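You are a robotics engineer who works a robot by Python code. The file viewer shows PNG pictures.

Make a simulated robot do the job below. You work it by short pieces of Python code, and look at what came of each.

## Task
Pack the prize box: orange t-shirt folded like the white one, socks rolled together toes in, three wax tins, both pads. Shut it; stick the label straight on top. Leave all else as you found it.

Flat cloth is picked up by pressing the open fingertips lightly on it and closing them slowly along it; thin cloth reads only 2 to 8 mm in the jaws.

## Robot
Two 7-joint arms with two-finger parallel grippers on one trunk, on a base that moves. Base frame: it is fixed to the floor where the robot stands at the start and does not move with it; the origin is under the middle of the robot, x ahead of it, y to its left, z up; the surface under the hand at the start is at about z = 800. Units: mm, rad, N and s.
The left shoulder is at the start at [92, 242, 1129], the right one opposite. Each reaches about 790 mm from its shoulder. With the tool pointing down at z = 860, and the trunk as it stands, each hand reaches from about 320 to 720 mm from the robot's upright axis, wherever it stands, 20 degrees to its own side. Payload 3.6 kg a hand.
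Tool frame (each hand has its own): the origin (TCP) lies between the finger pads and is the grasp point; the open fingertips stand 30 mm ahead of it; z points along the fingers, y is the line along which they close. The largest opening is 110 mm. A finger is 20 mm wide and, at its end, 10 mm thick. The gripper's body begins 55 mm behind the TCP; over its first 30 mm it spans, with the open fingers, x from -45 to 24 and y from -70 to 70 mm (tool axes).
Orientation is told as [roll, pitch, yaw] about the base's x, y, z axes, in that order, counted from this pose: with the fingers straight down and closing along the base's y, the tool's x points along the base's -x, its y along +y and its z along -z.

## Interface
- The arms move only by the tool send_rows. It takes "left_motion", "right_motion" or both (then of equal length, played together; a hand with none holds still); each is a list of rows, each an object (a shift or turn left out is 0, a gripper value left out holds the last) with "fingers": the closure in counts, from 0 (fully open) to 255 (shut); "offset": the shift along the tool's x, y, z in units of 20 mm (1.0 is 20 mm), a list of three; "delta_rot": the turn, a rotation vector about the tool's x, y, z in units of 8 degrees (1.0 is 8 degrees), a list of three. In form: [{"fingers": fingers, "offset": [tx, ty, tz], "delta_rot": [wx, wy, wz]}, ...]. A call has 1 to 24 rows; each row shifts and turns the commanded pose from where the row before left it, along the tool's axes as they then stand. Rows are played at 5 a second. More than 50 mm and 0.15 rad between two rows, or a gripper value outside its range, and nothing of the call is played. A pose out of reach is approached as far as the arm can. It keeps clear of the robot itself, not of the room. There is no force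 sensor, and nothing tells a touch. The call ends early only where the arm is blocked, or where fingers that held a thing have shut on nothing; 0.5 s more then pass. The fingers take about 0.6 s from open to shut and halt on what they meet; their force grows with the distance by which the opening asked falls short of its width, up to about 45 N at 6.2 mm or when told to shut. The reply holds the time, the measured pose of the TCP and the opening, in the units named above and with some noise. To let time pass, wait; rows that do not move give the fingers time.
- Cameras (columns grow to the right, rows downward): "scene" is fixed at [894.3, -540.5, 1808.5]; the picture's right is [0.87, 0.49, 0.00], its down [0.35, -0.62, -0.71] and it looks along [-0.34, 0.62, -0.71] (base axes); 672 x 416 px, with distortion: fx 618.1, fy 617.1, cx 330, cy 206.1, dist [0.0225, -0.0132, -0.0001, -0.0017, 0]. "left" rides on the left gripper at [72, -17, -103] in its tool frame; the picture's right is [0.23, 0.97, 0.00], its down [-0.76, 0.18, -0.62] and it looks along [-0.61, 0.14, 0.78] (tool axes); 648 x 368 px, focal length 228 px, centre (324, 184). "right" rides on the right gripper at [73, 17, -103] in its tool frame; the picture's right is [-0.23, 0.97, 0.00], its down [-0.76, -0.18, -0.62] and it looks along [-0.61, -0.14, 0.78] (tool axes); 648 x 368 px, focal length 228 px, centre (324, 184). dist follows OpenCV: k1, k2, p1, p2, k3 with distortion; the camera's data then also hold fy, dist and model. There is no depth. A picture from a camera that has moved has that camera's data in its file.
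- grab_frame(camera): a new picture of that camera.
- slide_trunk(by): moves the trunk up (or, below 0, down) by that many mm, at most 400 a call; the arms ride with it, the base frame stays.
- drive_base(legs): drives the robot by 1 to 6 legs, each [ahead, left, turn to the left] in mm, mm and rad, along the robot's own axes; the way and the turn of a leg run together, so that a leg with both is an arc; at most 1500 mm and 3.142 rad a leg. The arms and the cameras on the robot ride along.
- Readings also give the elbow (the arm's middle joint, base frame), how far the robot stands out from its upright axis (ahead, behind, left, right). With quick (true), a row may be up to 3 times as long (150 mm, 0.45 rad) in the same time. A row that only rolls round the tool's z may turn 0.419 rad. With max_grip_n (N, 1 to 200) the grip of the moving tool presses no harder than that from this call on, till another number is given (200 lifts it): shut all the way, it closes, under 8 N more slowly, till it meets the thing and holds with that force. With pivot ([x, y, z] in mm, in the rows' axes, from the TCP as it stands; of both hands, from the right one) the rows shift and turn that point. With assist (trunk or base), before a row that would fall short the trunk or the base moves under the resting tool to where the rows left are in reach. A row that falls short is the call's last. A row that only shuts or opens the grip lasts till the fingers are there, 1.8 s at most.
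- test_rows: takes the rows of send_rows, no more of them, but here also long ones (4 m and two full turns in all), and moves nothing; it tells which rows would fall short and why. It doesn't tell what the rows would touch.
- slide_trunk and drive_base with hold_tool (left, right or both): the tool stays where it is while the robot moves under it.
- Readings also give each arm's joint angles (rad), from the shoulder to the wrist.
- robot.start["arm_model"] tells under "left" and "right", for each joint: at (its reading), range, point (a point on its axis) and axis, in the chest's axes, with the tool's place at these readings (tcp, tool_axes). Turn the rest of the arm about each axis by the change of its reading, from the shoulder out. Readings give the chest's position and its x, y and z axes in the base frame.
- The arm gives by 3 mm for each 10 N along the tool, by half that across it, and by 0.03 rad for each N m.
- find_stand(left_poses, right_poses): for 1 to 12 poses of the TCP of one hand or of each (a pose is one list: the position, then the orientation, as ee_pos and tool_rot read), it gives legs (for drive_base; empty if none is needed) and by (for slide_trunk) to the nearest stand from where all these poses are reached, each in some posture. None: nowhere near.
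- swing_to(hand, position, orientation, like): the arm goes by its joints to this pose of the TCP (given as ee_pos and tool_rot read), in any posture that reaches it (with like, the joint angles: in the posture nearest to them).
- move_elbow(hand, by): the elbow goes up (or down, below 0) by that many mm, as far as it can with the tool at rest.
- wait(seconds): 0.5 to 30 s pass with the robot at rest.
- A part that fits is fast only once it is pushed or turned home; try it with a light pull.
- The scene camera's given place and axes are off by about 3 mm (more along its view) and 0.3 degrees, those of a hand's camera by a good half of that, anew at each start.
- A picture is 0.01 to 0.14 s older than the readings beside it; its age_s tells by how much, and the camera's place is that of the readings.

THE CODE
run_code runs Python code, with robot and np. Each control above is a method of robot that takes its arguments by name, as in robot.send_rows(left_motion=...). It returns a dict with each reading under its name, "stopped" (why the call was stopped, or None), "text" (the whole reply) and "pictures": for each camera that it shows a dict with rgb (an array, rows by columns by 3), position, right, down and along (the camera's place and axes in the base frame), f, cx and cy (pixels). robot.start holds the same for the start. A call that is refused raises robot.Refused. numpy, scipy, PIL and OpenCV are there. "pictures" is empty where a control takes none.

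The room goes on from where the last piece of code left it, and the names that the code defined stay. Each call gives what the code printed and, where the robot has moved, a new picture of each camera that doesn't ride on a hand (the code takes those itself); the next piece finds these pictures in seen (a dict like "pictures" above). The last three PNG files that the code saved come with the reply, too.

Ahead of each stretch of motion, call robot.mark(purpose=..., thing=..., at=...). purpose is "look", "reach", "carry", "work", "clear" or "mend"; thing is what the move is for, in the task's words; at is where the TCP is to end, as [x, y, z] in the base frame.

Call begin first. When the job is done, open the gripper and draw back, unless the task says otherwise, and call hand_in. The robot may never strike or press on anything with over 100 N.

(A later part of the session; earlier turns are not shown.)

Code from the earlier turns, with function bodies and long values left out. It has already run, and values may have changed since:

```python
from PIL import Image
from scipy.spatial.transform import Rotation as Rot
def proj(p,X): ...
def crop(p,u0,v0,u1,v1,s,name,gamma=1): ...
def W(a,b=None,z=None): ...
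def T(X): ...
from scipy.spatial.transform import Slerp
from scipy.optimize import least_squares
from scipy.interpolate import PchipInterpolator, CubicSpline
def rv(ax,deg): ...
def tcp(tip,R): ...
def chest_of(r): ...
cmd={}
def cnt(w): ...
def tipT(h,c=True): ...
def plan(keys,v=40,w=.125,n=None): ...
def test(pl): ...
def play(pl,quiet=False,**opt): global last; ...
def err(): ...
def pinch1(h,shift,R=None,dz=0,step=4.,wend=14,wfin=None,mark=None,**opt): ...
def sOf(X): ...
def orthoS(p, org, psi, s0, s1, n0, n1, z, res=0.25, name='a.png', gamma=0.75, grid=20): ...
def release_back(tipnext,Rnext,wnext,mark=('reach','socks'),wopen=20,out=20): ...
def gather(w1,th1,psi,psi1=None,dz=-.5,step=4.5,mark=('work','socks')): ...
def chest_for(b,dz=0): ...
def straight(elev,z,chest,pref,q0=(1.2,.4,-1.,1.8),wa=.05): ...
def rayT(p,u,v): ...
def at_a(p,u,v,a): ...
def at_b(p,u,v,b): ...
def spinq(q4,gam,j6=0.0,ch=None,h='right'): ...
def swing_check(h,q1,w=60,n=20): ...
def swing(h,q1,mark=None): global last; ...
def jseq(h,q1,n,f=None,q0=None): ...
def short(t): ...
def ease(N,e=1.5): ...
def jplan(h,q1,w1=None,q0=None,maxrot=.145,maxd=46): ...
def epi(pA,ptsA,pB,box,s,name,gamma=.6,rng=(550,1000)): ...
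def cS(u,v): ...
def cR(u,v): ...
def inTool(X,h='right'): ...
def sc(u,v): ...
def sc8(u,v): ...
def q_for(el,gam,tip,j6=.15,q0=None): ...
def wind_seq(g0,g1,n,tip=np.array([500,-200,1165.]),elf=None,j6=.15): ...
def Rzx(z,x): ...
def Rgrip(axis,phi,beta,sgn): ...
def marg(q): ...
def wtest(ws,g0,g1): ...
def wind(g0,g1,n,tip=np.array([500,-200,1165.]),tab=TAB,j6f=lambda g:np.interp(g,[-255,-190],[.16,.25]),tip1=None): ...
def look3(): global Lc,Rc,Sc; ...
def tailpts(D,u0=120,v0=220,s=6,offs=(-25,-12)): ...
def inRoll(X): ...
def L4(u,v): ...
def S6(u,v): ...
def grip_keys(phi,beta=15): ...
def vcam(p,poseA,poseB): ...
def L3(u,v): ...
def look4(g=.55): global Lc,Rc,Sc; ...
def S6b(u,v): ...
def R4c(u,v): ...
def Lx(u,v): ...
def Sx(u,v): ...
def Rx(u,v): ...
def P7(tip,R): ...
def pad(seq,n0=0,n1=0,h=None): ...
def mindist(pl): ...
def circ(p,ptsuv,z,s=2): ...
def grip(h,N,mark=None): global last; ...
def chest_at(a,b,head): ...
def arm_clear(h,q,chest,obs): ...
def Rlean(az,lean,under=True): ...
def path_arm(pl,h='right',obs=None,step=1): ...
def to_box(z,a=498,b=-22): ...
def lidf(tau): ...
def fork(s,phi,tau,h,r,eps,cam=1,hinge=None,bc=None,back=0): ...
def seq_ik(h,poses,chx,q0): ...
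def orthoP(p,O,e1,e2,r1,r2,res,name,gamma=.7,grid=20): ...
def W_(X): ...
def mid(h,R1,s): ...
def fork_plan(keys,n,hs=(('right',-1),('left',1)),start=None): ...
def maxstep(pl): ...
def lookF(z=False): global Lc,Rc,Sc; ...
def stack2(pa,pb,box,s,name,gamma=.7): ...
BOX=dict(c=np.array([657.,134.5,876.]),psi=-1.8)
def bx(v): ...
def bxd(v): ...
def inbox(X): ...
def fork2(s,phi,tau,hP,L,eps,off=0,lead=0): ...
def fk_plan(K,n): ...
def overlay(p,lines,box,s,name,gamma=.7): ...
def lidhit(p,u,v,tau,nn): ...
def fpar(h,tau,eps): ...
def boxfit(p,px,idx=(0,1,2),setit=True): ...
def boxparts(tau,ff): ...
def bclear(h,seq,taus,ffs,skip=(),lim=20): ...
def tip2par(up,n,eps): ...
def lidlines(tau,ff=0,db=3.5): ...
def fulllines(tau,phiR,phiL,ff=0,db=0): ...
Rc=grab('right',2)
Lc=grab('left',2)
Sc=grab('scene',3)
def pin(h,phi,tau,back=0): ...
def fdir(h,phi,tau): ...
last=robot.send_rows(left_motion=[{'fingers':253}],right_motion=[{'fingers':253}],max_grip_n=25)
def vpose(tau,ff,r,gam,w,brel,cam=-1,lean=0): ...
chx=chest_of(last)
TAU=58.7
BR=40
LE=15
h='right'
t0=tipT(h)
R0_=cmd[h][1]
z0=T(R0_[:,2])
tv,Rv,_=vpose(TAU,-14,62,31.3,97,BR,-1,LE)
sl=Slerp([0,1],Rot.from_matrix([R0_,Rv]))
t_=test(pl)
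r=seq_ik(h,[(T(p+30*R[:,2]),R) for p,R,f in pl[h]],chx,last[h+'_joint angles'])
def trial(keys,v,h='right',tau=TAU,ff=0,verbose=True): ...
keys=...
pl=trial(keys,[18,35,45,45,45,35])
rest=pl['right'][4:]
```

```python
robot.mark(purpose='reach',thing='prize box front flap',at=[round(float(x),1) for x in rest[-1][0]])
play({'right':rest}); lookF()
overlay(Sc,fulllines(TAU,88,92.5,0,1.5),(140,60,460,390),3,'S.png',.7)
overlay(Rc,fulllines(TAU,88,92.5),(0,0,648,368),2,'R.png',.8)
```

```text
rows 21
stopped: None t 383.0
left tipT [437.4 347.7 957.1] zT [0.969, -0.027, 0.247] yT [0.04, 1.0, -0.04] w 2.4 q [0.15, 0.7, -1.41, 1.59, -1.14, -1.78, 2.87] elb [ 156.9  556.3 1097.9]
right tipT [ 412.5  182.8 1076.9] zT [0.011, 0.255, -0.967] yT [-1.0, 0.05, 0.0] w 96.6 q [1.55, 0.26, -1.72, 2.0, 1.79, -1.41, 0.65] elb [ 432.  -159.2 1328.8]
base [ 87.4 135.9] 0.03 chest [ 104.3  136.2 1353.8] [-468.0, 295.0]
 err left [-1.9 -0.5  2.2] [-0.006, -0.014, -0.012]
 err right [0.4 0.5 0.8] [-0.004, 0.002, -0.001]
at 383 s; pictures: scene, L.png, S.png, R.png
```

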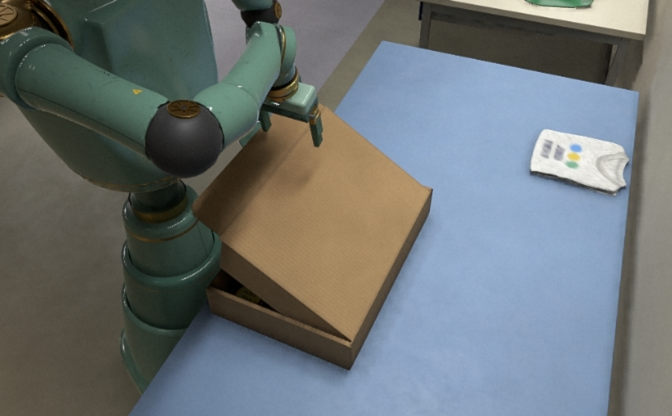

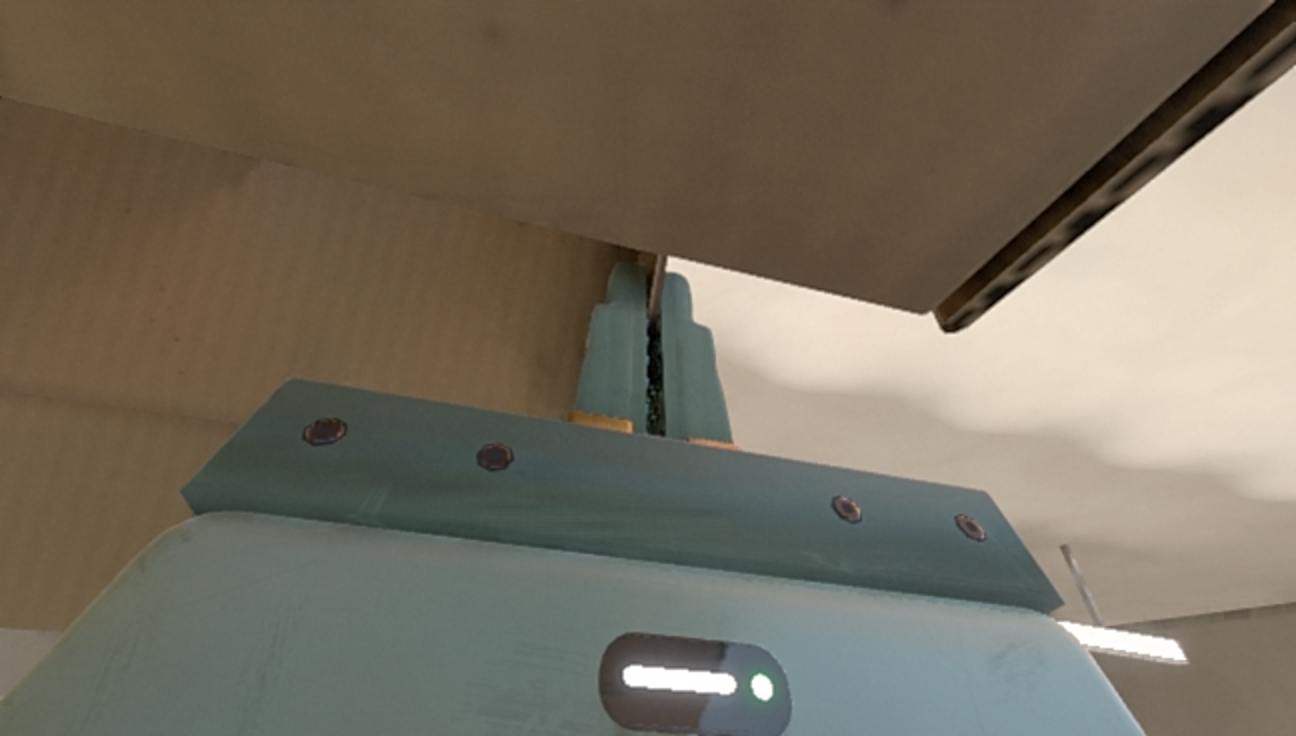

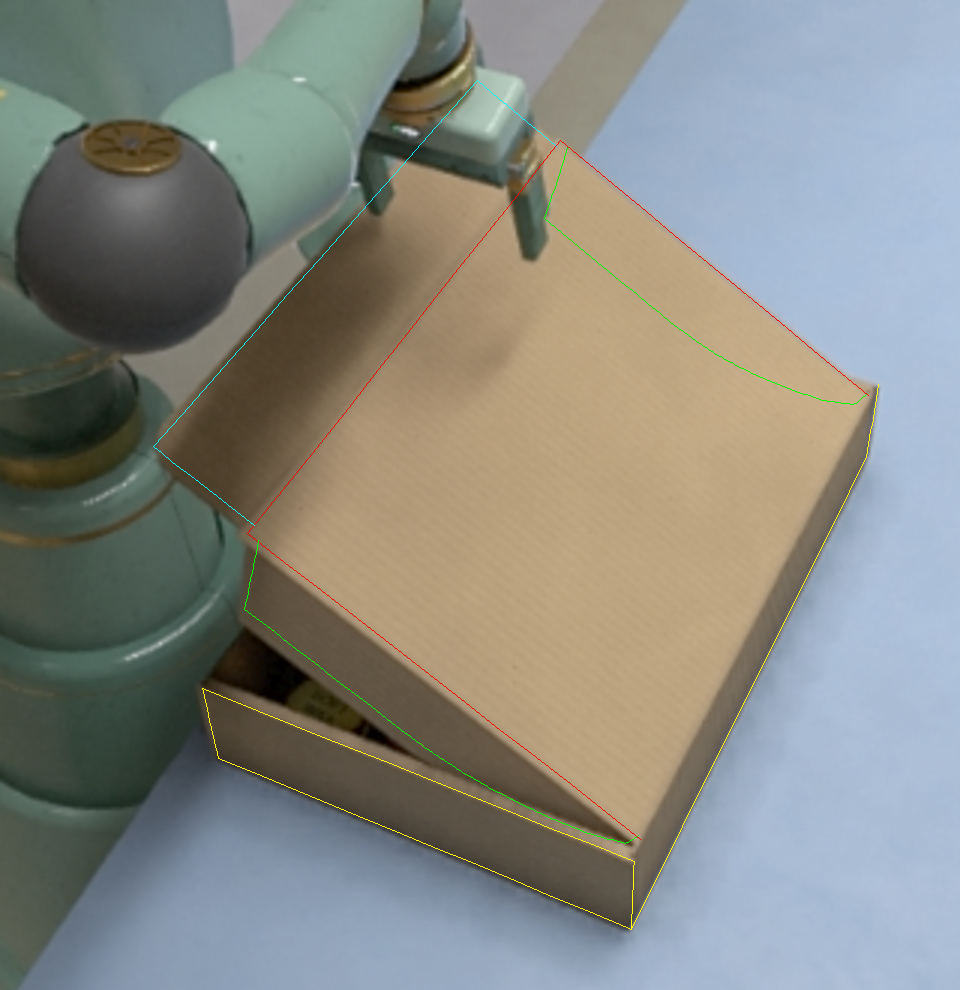

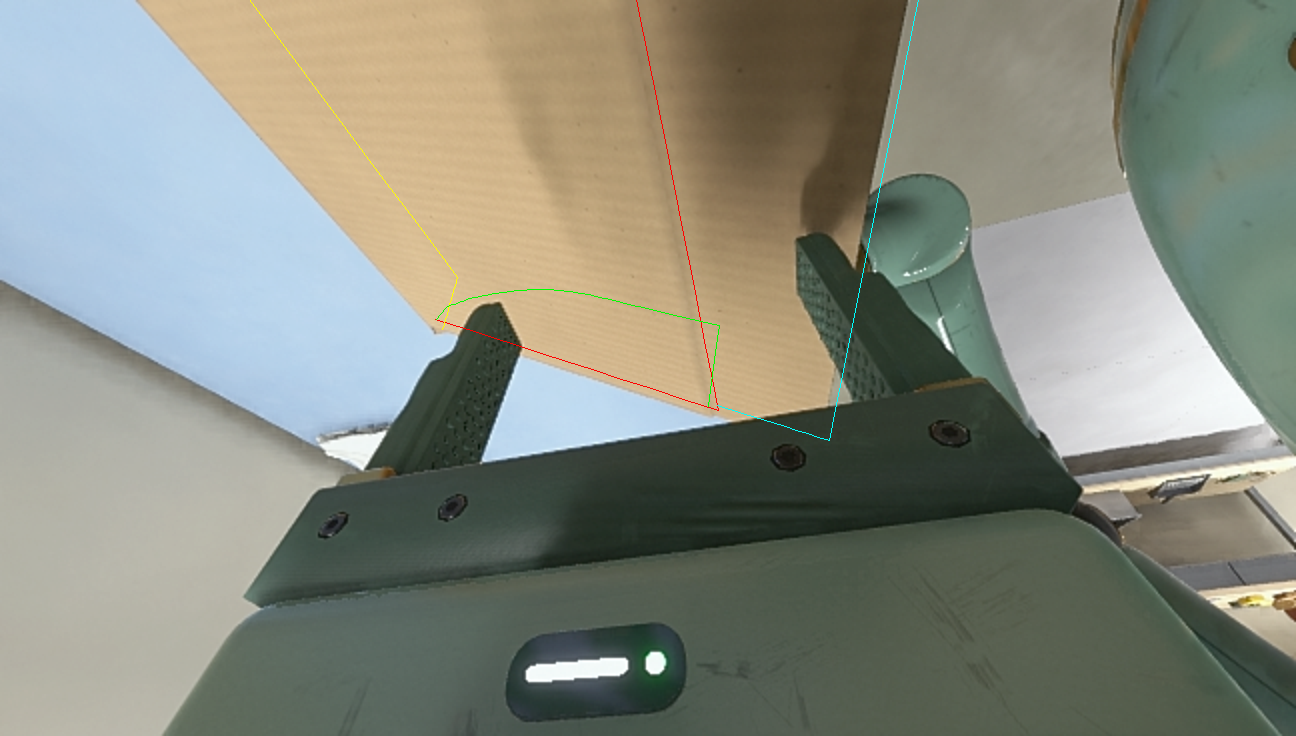

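```python
def linefit(p,obs,model,x0,prior):
    """obs: {name:[(u,v)..]} in 2x px; model(x)->{name:(A,B)} 3D T points"""
    def f(x):
        M=model(x); r=[]
        for k,pts in obs.items():
            A,B=[W(q)-p['position'] for q in M[k]]; N=np.cross(A,B); N/=np.linalg.norm(N)
            for u,v in pts:
                d=p['along']+p['right']*(u/2-.5-p['cx'])/p['f']+p['down']*(v/2-.5-p['cy'])/p['f']
                r.append(p['f']*(N@d)/np.hypot(N@p['right'],N@p['down']))
        return np.r_[r,(x-np.array(x0))/np.array(prior)*.5]
    s=least_squares(f,x0); return s.x.round(2),s.fun.round(1)
def lidmodel(x):
    a,b,z,psi,tau,Lf=x; Rb=rv([0,0,1],psi); c=np.array([a,b,z]); up_,n=lidf(tau); y=np.array([0,1.,0]); P=lambda u,bb,nn=-1.5: c+Rb@(u*up_+bb*y+nn*n)
    return {'crease':(P(289,-100),P(289,100)),'edge':(P(289+Lf,-100),P(289+Lf,100)),'back':(c+Rb@[2,-100,1],c+Rb@[2,100,1]),'left':(P(0,208),P(289,208))}
obs={'crease':[(627,20),(672,200),(706,380)],'edge':[(906,0),(868,200),(829,390)],'back':[(137,0),(290,170),(420,315)],'left':[(530,357),(690,411)]}
print(linefit(Rc,obs,lidmodel,[643,131,876,-2.8,58.7,72],[5,5,3,.5,1,2]))
```

```text
(array([645.8, 131.6, 878.8,  -3.2,  58.9,  70.7]), array([ 1.6, -2.1, -0.4, -0.4, -0.2,  1.3, -0.2,  0.1,  0.5, -0.2,  0.2,
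        0.3,  0.1,  0.5, -0.4,  0.1, -0.3]))
at 383 s; pictures: none, as the robot has not moved
```

```python
BOXL=dict(c=BOX['c'].copy(),psi=BOX['psi'])
BOX['c']=np.array([646.,131.5,878.5]); BOX['psi']=-3.0; TAU=58.9
def v_plan(ks,n):
    """ks rows: (tau,ff,r,gam,w,brel,lean); first = present"""
    Y=np.array(ks,float); d=np.array([max(abs(b[0]-a[0])/3,abs(b[1]-a[1])/10,.5) for a,b in zip(Y[:-1],Y[1:])]); tk=np.r_[0,np.cumsum(d)]/d.sum()
    Z=PchipInterpolator(tk,Y)(ease(n)) if len(ks)>2 else Y[0]+np.outer(ease(n),Y[1]-Y[0])
    P=lambda z: vpose(z[0],z[1],z[2],z[3],z[4],z[5],-1,z[6])
    t0,R0_,_=P(Y[0]); dP=cmd['right'][0]-tcp(t0,R0_); dR=Rot.from_matrix(R0_.T@cmd['right'][1]).as_rotvec(); out=[]
    for i,z in enumerate(Z):
        k=max(0,1-(i+1)/min(n,2)); tp,R_,_=P(z); out.append((tcp(tp,R_)+k*dP,R_@Rot.from_rotvec(k*dR).as_matrix(),cnt(z[4])))
    return {'right':out}
V0=(TAU,-14,61,31.2,97,BR,LE); V1=(TAU,55,59,31.2,97,BR,LE)
pl=v_plan([V0,V1],8); t_=test(pl); print(maxstep(pl),short(t_))
pl2=v_plan([V0,V1,(TAU,104,48,31.2,97,BR,LE),(80,104,48,31.2,97,BR,LE)],24); print(short(test(pl2)))
if 'every row is in reach' in t_:
    robot.mark(purpose='work',thing='prize box front flap',at=[round(float(x),1) for x in pl['right'][-1][0]])
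    S59=Sc
    play(pl); lookF()
    overlay(Rc,fulllines(TAU,88,92.5,55),(0,0,648,368),2,'R.png',.8)
    stack2(S59,Sc,(190,80,450,380),3,'S.png')
```

```text
[(12, np.float64(0.002))] OK
OK
rows 8
stopped: None t 385.0
left tipT [439.5 349.  954.3] zT [0.971, -0.021, 0.239] yT [0.03, 1.0, -0.04] w 2.4 q [0.15, 0.7, -1.41, 1.59, -1.13, -1.78, 2.86] elb [ 157.8  556.  1096.8]
right tipT [ 393.3  185.6 1012.1] zT [-0.006, 0.262, -0.965] yT [-1.0, 0.05, 0.02] w 97.2 q [1.4, 0.25, -1.8, 1.98, 1.6, -1.34, 0.66] elb [ 425.4 -154.3 1283. ]
base [ 87.4 135.9] 0.03 chest [ 104.5  136.2 1353.8] [-468.0, 295.0]
 err left [ 0.2  0.9 -0.6] [-0.001, -0.007, -0.005]
 err right [-3.2  0.9  3.5] [0.003, 0.022, 0.001]
at 385 s; pictures: scene, L.png, R.png, S.png
```

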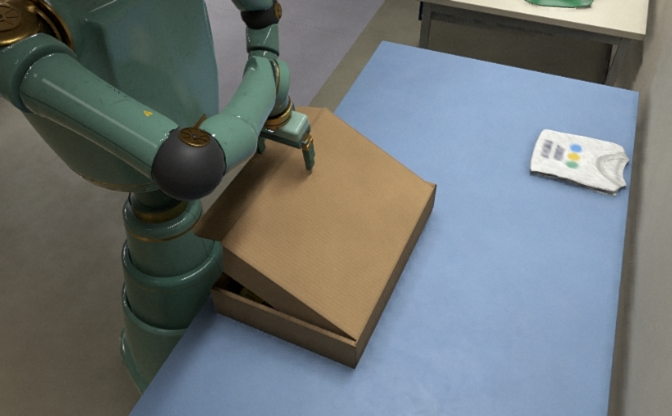

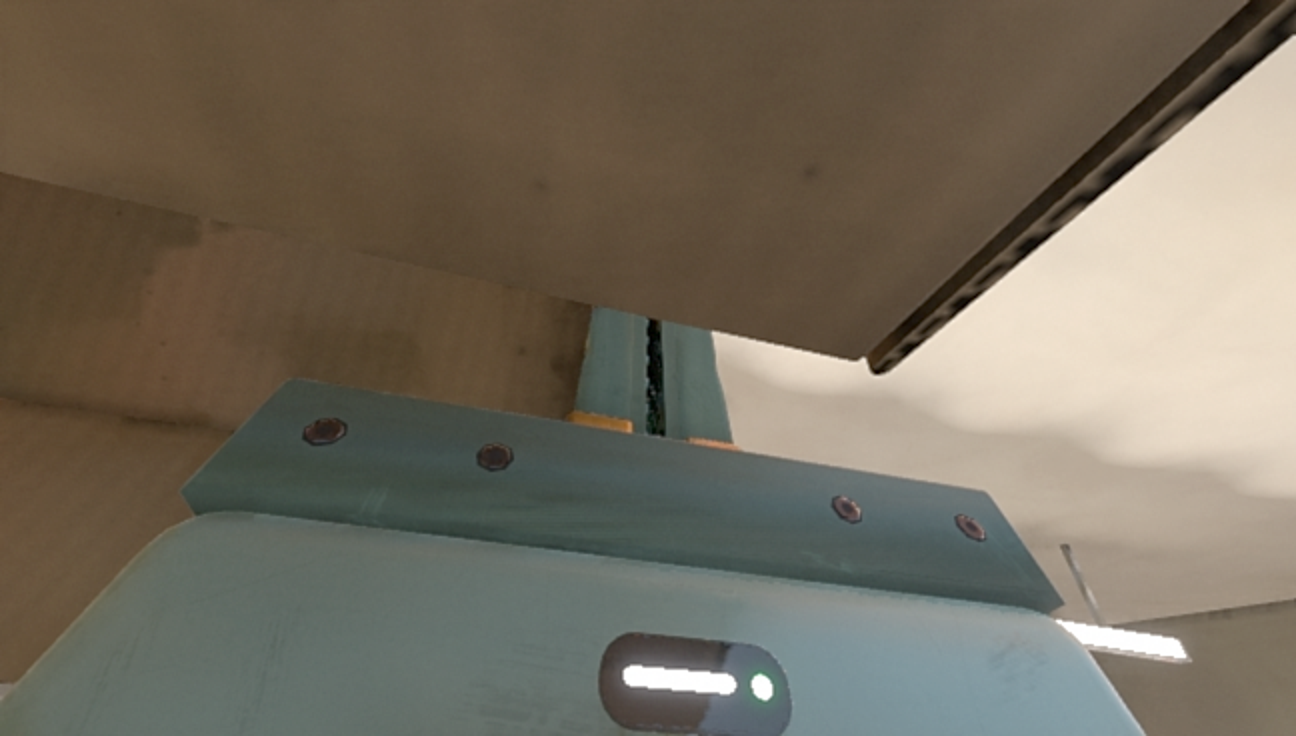

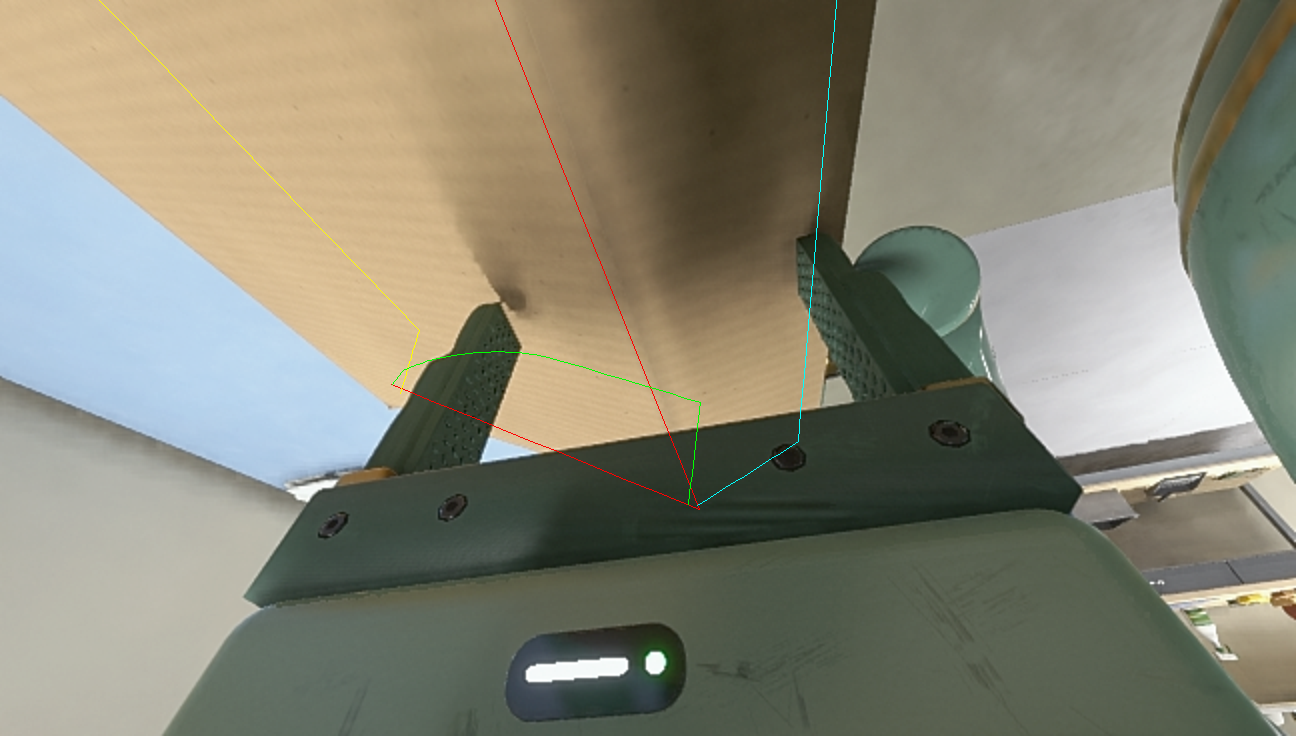

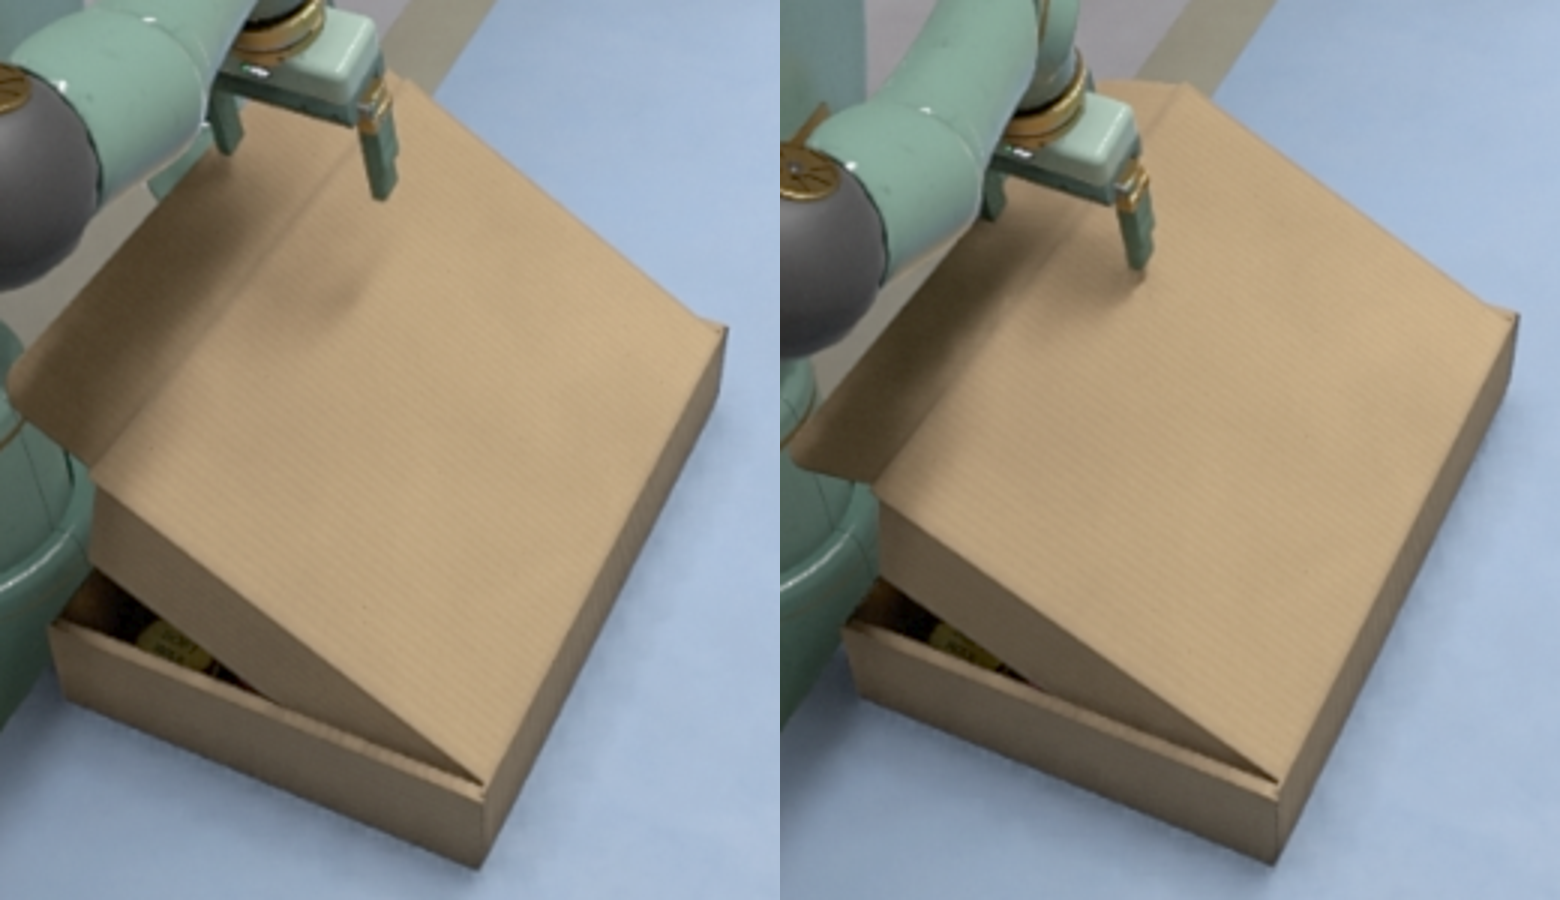

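```python
stack2(S59,Sc,(195,270,255,330),10,'a.png')
stack2(S59,Sc,(330,320,390,380),10,'b.png')
stack2(S59,Sc,(405,165,465,225),10,'c.png')
```

```text
at 385 s; pictures: a.png, b.png, c.png
```

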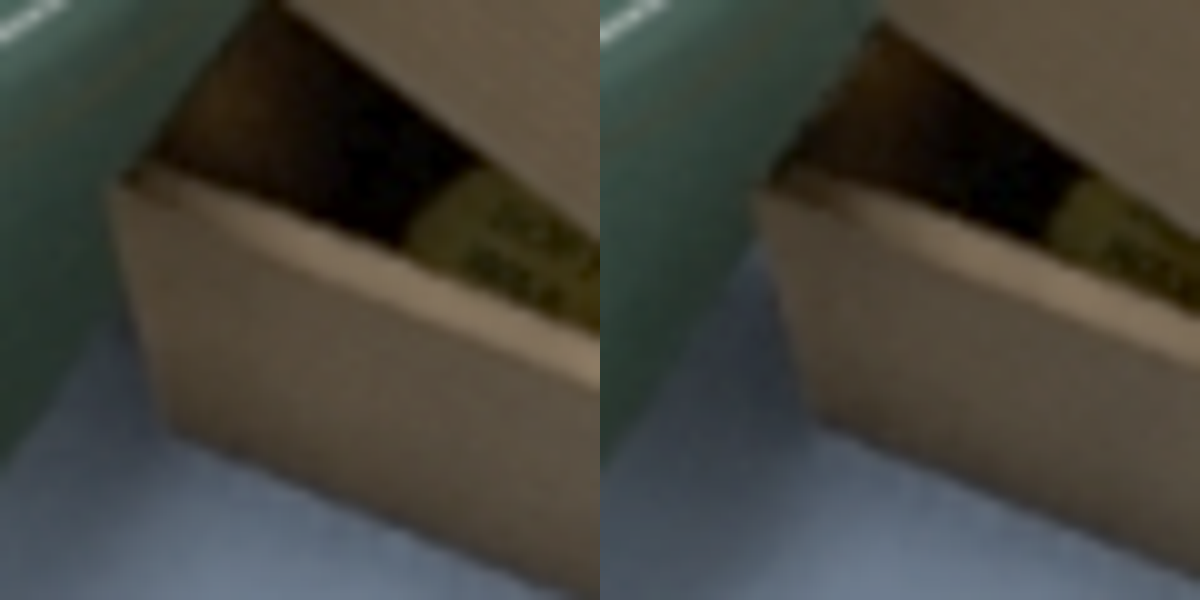

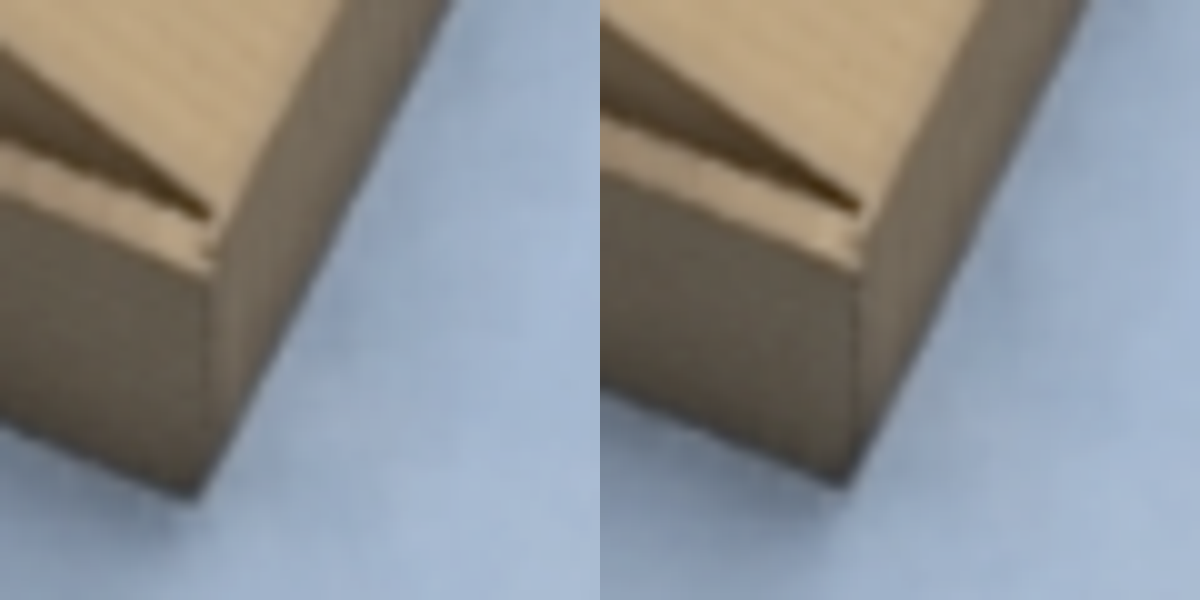

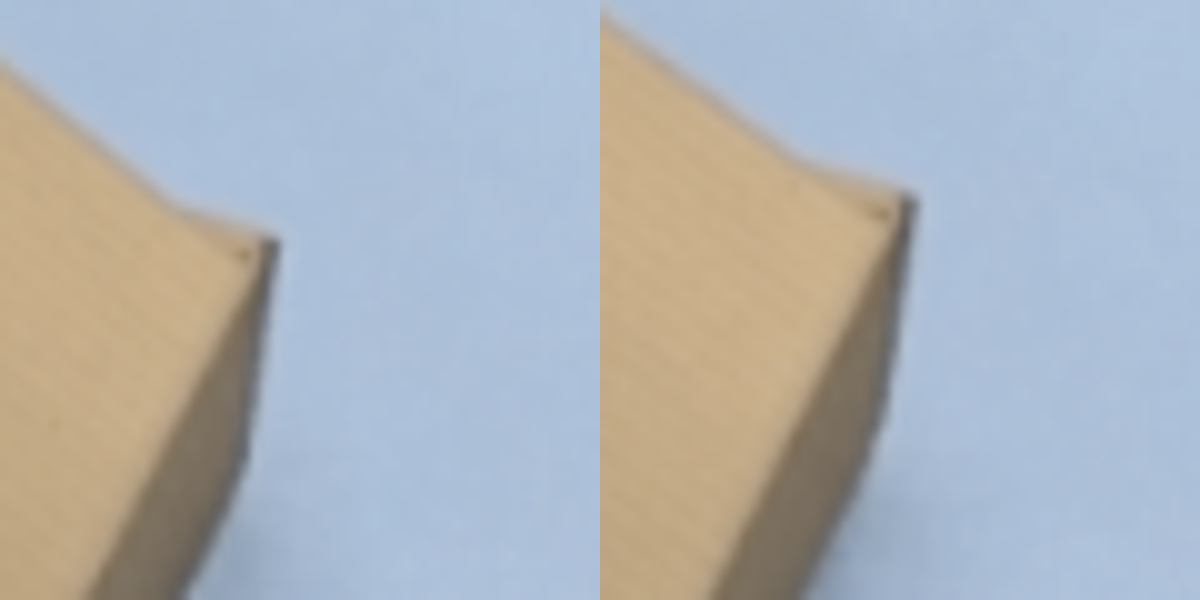

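```python
stack2(S59,Sc,(185,190,255,280),9,'a.png')
stack2(S59,Sc,(280,85,350,135),9,'b.png')
crop(Lc,0,120,330,368,4,'L.png',.5)
```

```text
at 385 s; pictures: a.png, b.png, L.png
```

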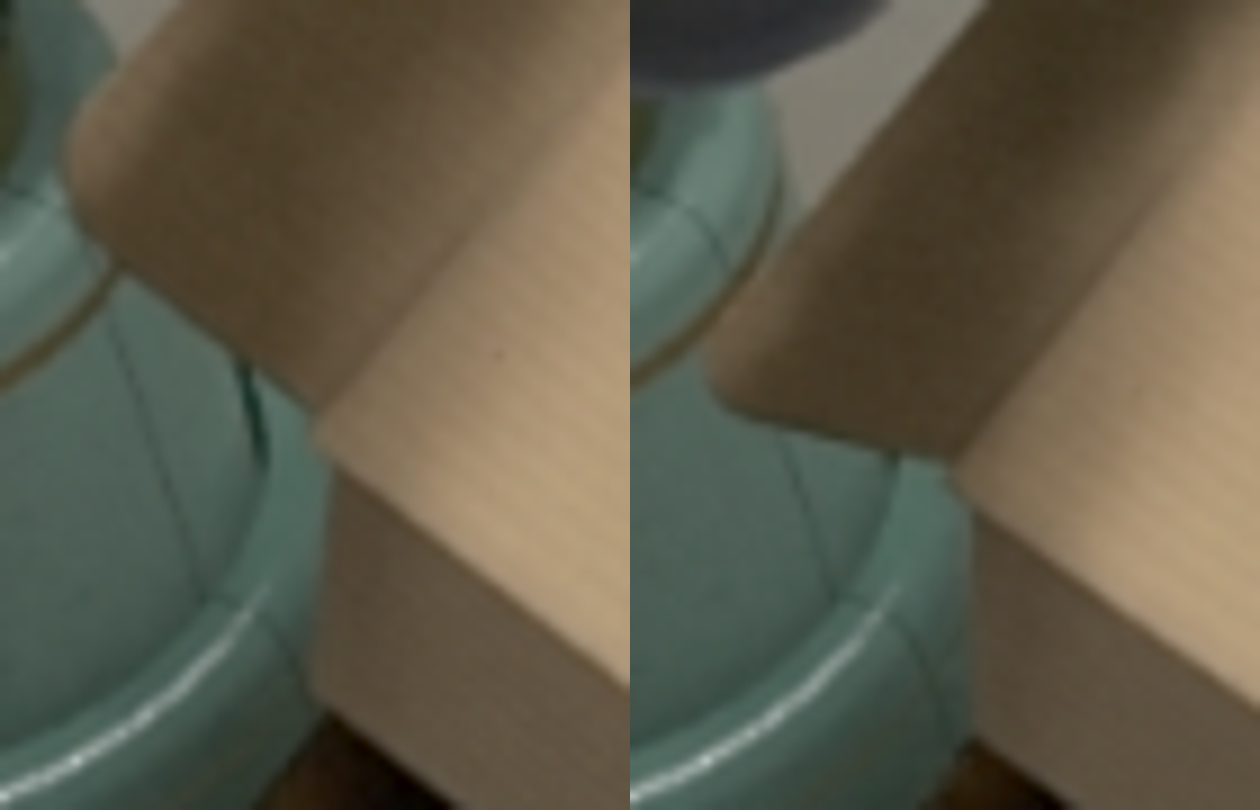

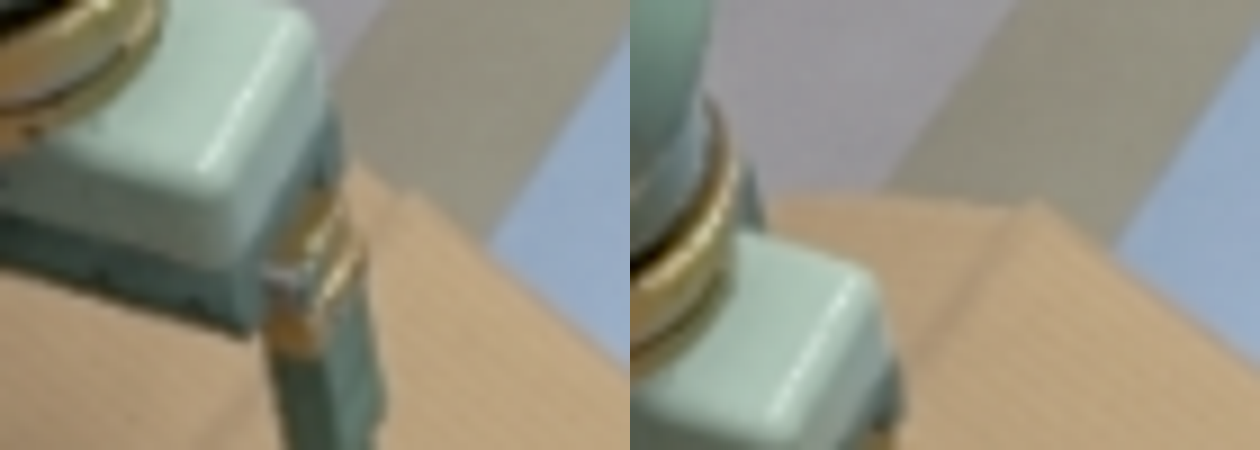

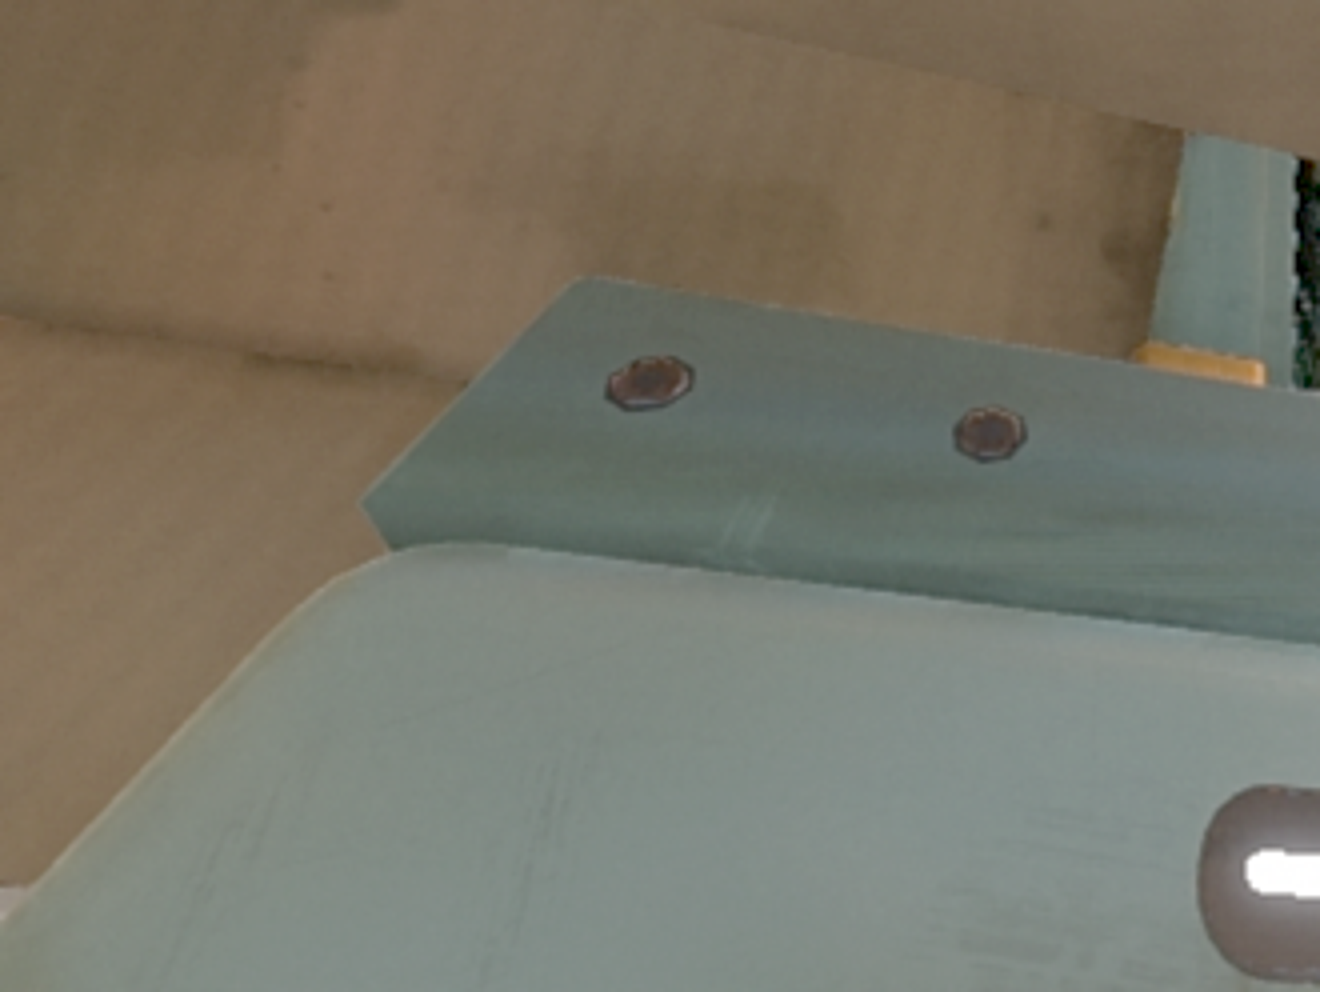

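```python
def lidpose(x):
    a,b,z,psi,tau,roll=x[:6]; Rb=rv([0,0,1],psi)@rv([1,0,0],roll); c=np.array([a,b,z]); up_,n=lidf(tau); y=np.array([0,1.,0])
    return lambda u,bb,nn=-1.5: c+Rb@(u*up_+bb*y+nn*n)
def lm2(x):
    P=lidpose(x); ff=np.radians(x[6]); E=lambda bb,r=71: P(289+r*np.cos(ff),bb,r*np.sin(ff)-1.5*np.cos(ff))
    return {'crease':(P(289,-100),P(289,100)),'edge':(E(-100),E(100)),'back':(P(-2,-100,0),P(-2,100,0)),'left':(P(0,208),P(289,208)),'rside':(E(-200,0),E(-200))}
def scenefit(p,pts,x0,prior):
    def f(x):
        P=lidpose(x); ff=np.radians(x[6]); r=[]
        M={'fr':P(289,-208),'fl':P(289,208),'br':P(0,-208),'bl':P(0,208),'fs':P(289+50*np.cos(ff),-200,50*np.sin(ff)-1.5)}
        for k,uv in pts.items(): r+=list(proj(p,W(M[k]))-(np.array(uv)-.5))
        return np.r_[r,(x-np.array(x0))/np.array(prior)*.3]
    s=least_squares(f,x0); return s.x.round(1),s.fun.round(1)
print(scenefit(S59,{'fr':(185+312/9,190+437/9),'fl':(280+413/9,85+193/9),'br':(330+22.5,320+22),'bl':(405+25.5,165+25.5),'fs':(185+120/9,190+265/9)},[643,132,876,-2.8,58.7,0,0],[5,5,2,1,2,.2,2]))
print(scenefit(Sc,{'fr':(185+315/9,190+481/9),'fl':(280+412/9,85+203/9),'br':(330+27.2,320+21),'bl':(405+29.3,165+21.5),'fs':(185+135/9,190+422/9)},[652,132,880,-2.8,62,1,30],[5,5,4,1,5,2,20]))
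obs={'crease':[(605,200),(660,340),(690,420)],'edge':[(876,0),(846,230),(822,400)],'back':[(0,97),(200,252),(375,392)],'left':[(495,440),(530,450)]}
print(linefit(Rc,obs,lm2,[655,132,883,-2.8,62,1,30],[3,5,3,1,3,1,20]))
```

```text
(array([643.5, 126.5, 881.3,  -3. ,  59.3,   0.3,   3.9]), array([ 0.2,  0.9,  0.3, -0.1,  0. , -0.8, -0.3,  0.6, -0.1, -0.4,  0. ,
       -0.3,  0.8, -0.1,  0.1,  0.4,  0.6]))
(array([651. , 128.5, 889.6,  -3. ,  62.7,   1.5,  42.8]), array([ 0.1,  0.4, -0.2, -0.3, -0.1, -0.5,  0.1,  0.6,  0.1, -0.1, -0.1,
       -0.2,  0.7, -0. ,  0. ,  0.1,  0.2]))
(array([649.3, 143.8, 890.1,  -2.2,  63. ,   0.9,  45.3]), array([ 1.9, -1.1, -2.1, -0.6,  0. ,  1.4, -0.2, -0.5,  1. ,  0.5,  0.1,
       -1. ,  1.2,  1.2,  0.3,  0.2, -0.1,  0.4]))
at 385 s; pictures: none, as the robot has not moved
```

```python
V2=(TAU,84,55,31.2,97,BR+5,LE)
pl=v_plan([V1,V2],5); t_=test(pl); print(maxstep(pl),short(t_))
if 'every row is in reach' in t_:
    robot.mark(purpose='work',thing='prize box front flap',at=[round(float(x),1) for x in pl['right'][-1][0]])
    S43=Sc
    play(pl); lookF()
    overlay(Rc,fulllines(TAU,88,92.5,84),(0,0,648,368),2,'R.png',.8)
    stack2(S59,Sc,(190,80,450,380),3,'S.png')
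```

```text
[(8, np.float64(0.0))] OK
rows 5
stopped: None t 386.5
left tipT [440.5 350.6 952.6] zT [0.974, -0.007, 0.228] yT [0.02, 1.0, -0.04] w 2.7 q [0.15, 0.69, -1.4, 1.59, -1.11, -1.78, 2.85] elb [ 156.9  555.2 1096.8]
right tipT [411.4 188.3 993.9] zT [0.008, 0.255, -0.967] yT [-1.0, 0.05, 0.0] w 97.6 q [1.37, 0.23, -1.81, 1.89, 1.57, -1.32, 0.58] elb [ 423.1 -150.1 1272.1]
base [ 87.4 135.9] 0.03 chest [ 104.2  136.5 1353.8] [-468.0, 295.0]
 err left [ 1.2  2.5 -2.3] [-0.0, 0.005, 0.01]
 err right [-3.8 -0.4  6.6] [-0.003, 0.007, 0.003]
at 387 s; pictures: scene, L.png, R.png, S.png
```

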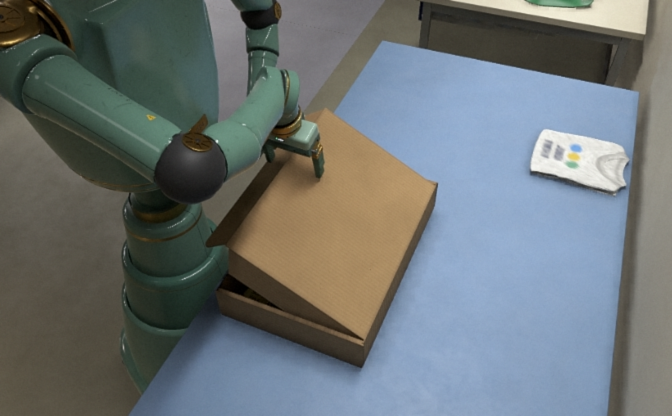

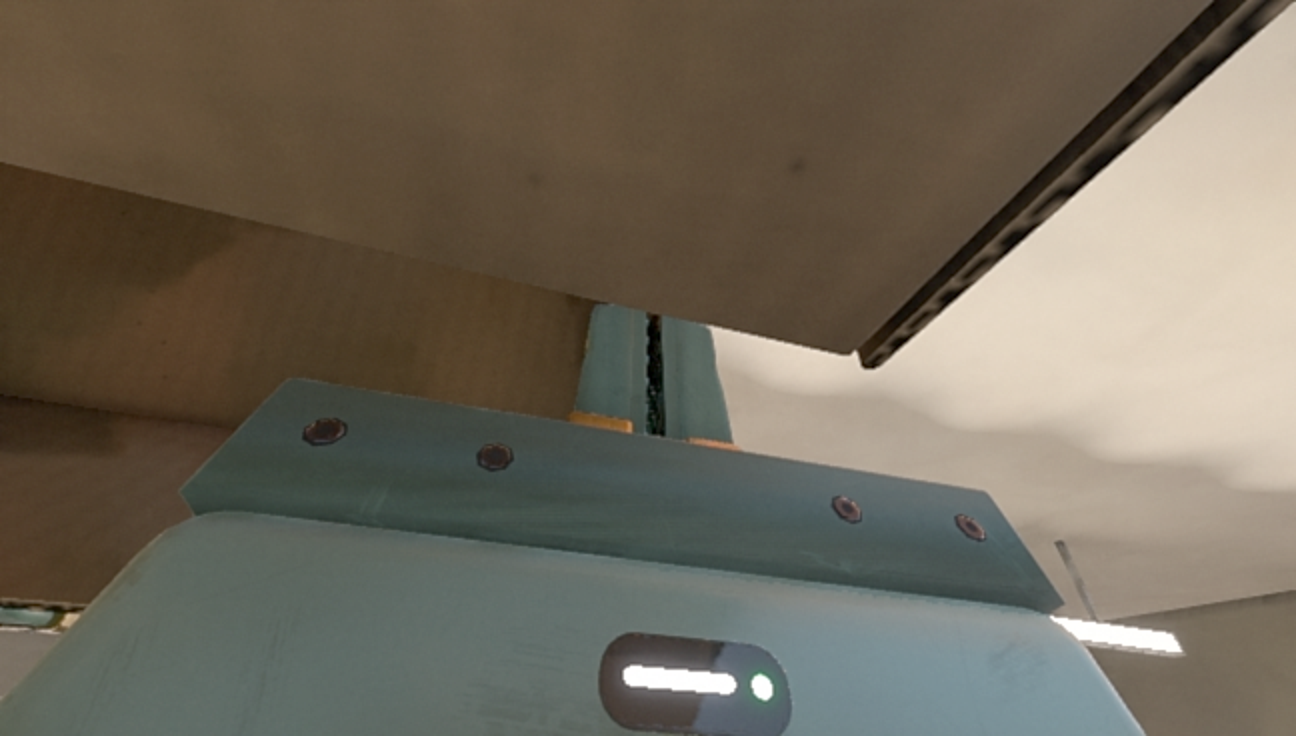

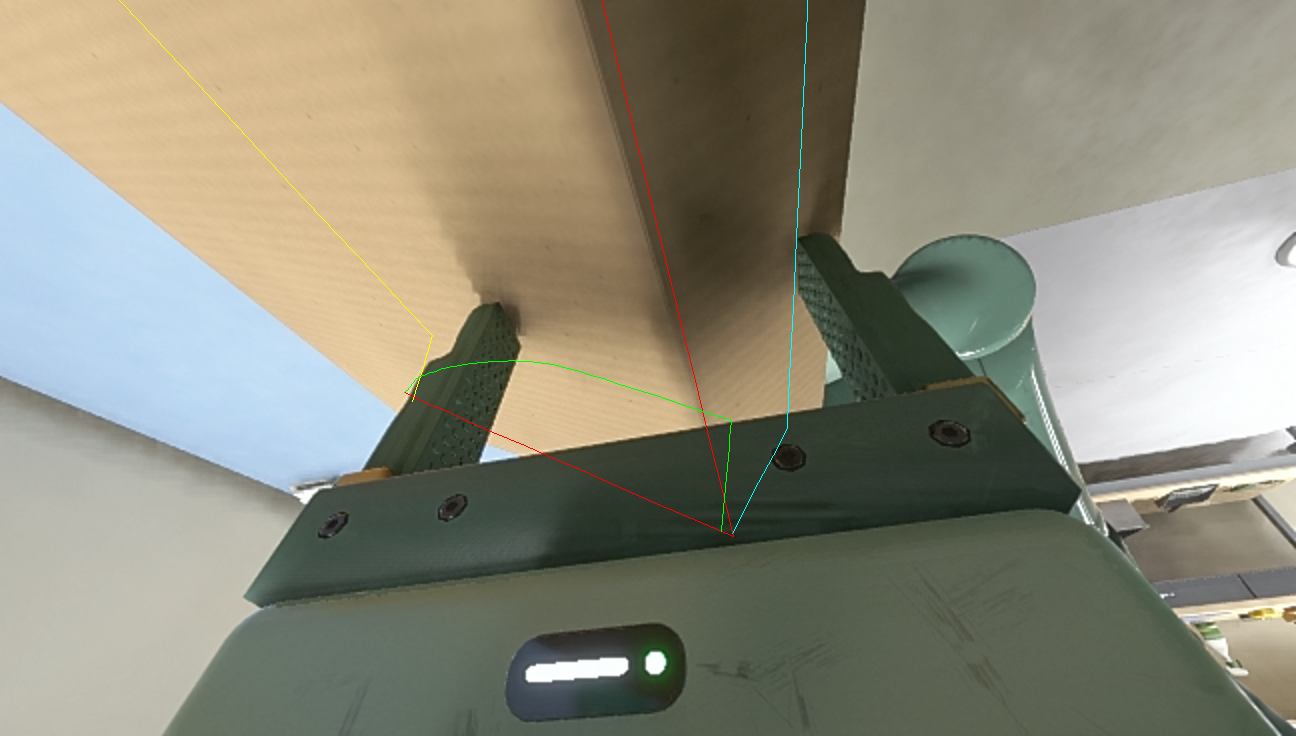

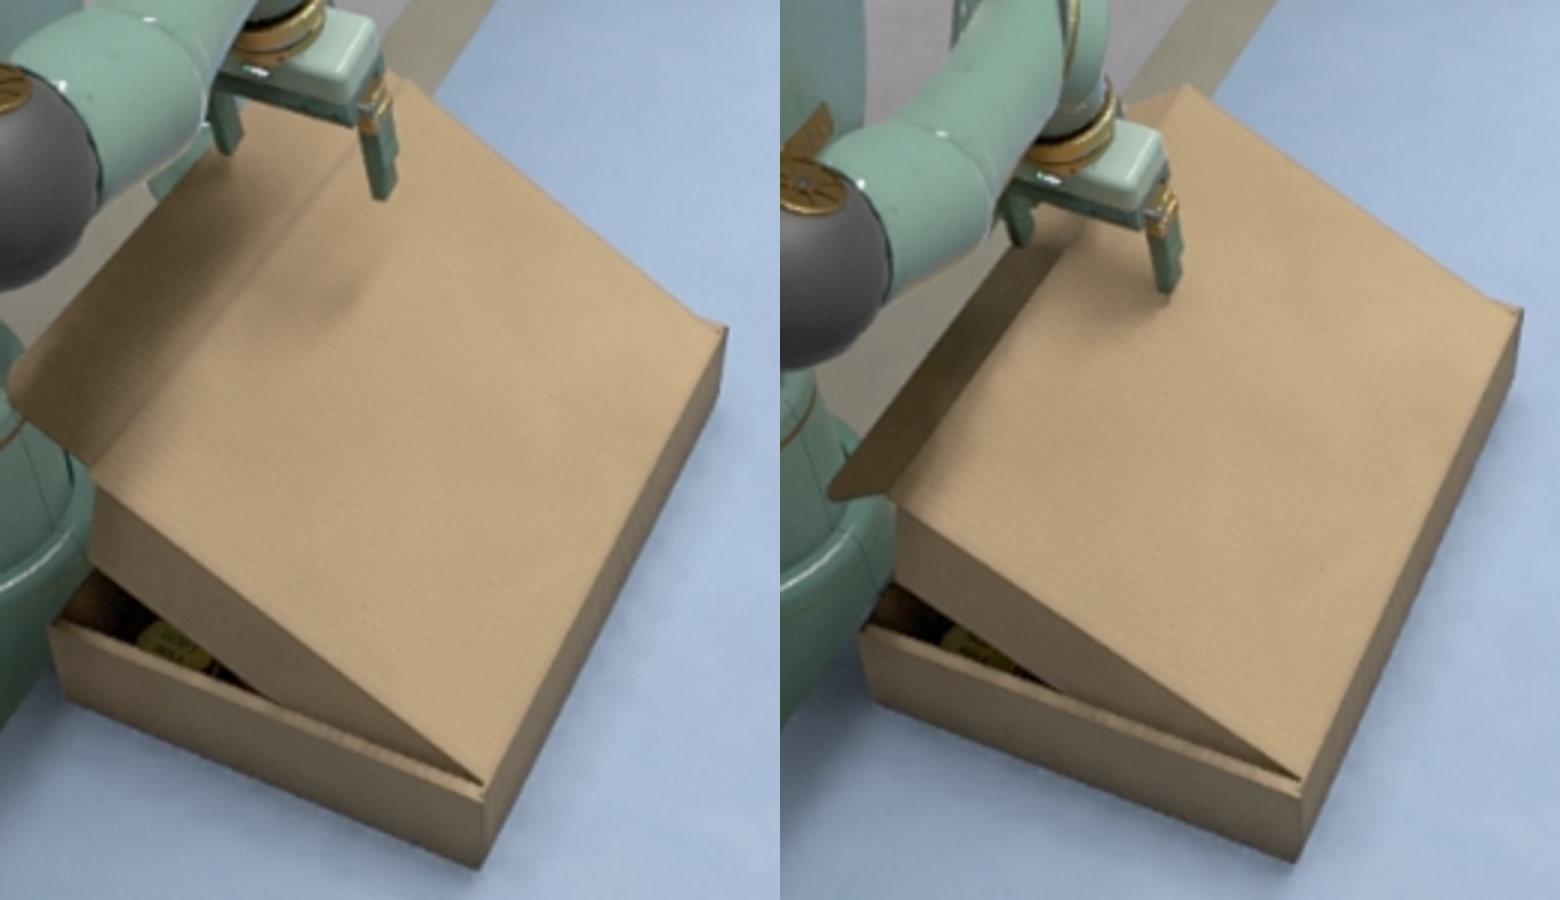

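```python
crop(Sc,185,190,255,300,9,'a.png',.6)
im=Image.new('RGB',(1800,600))
for i,bb in enumerate(((335,320,395,380),(405,165,465,225),(295,85,355,145))):
    crop(Sc,*bb,10,'t.png',.7); im.paste(Image.open('t.png'),(600*i,0))
im.save('b.png')
crop(Rc,370,90,520,220,8,'R.png',.7)
```

```text
at 387 s; pictures: t.png, b.png, R.png
```

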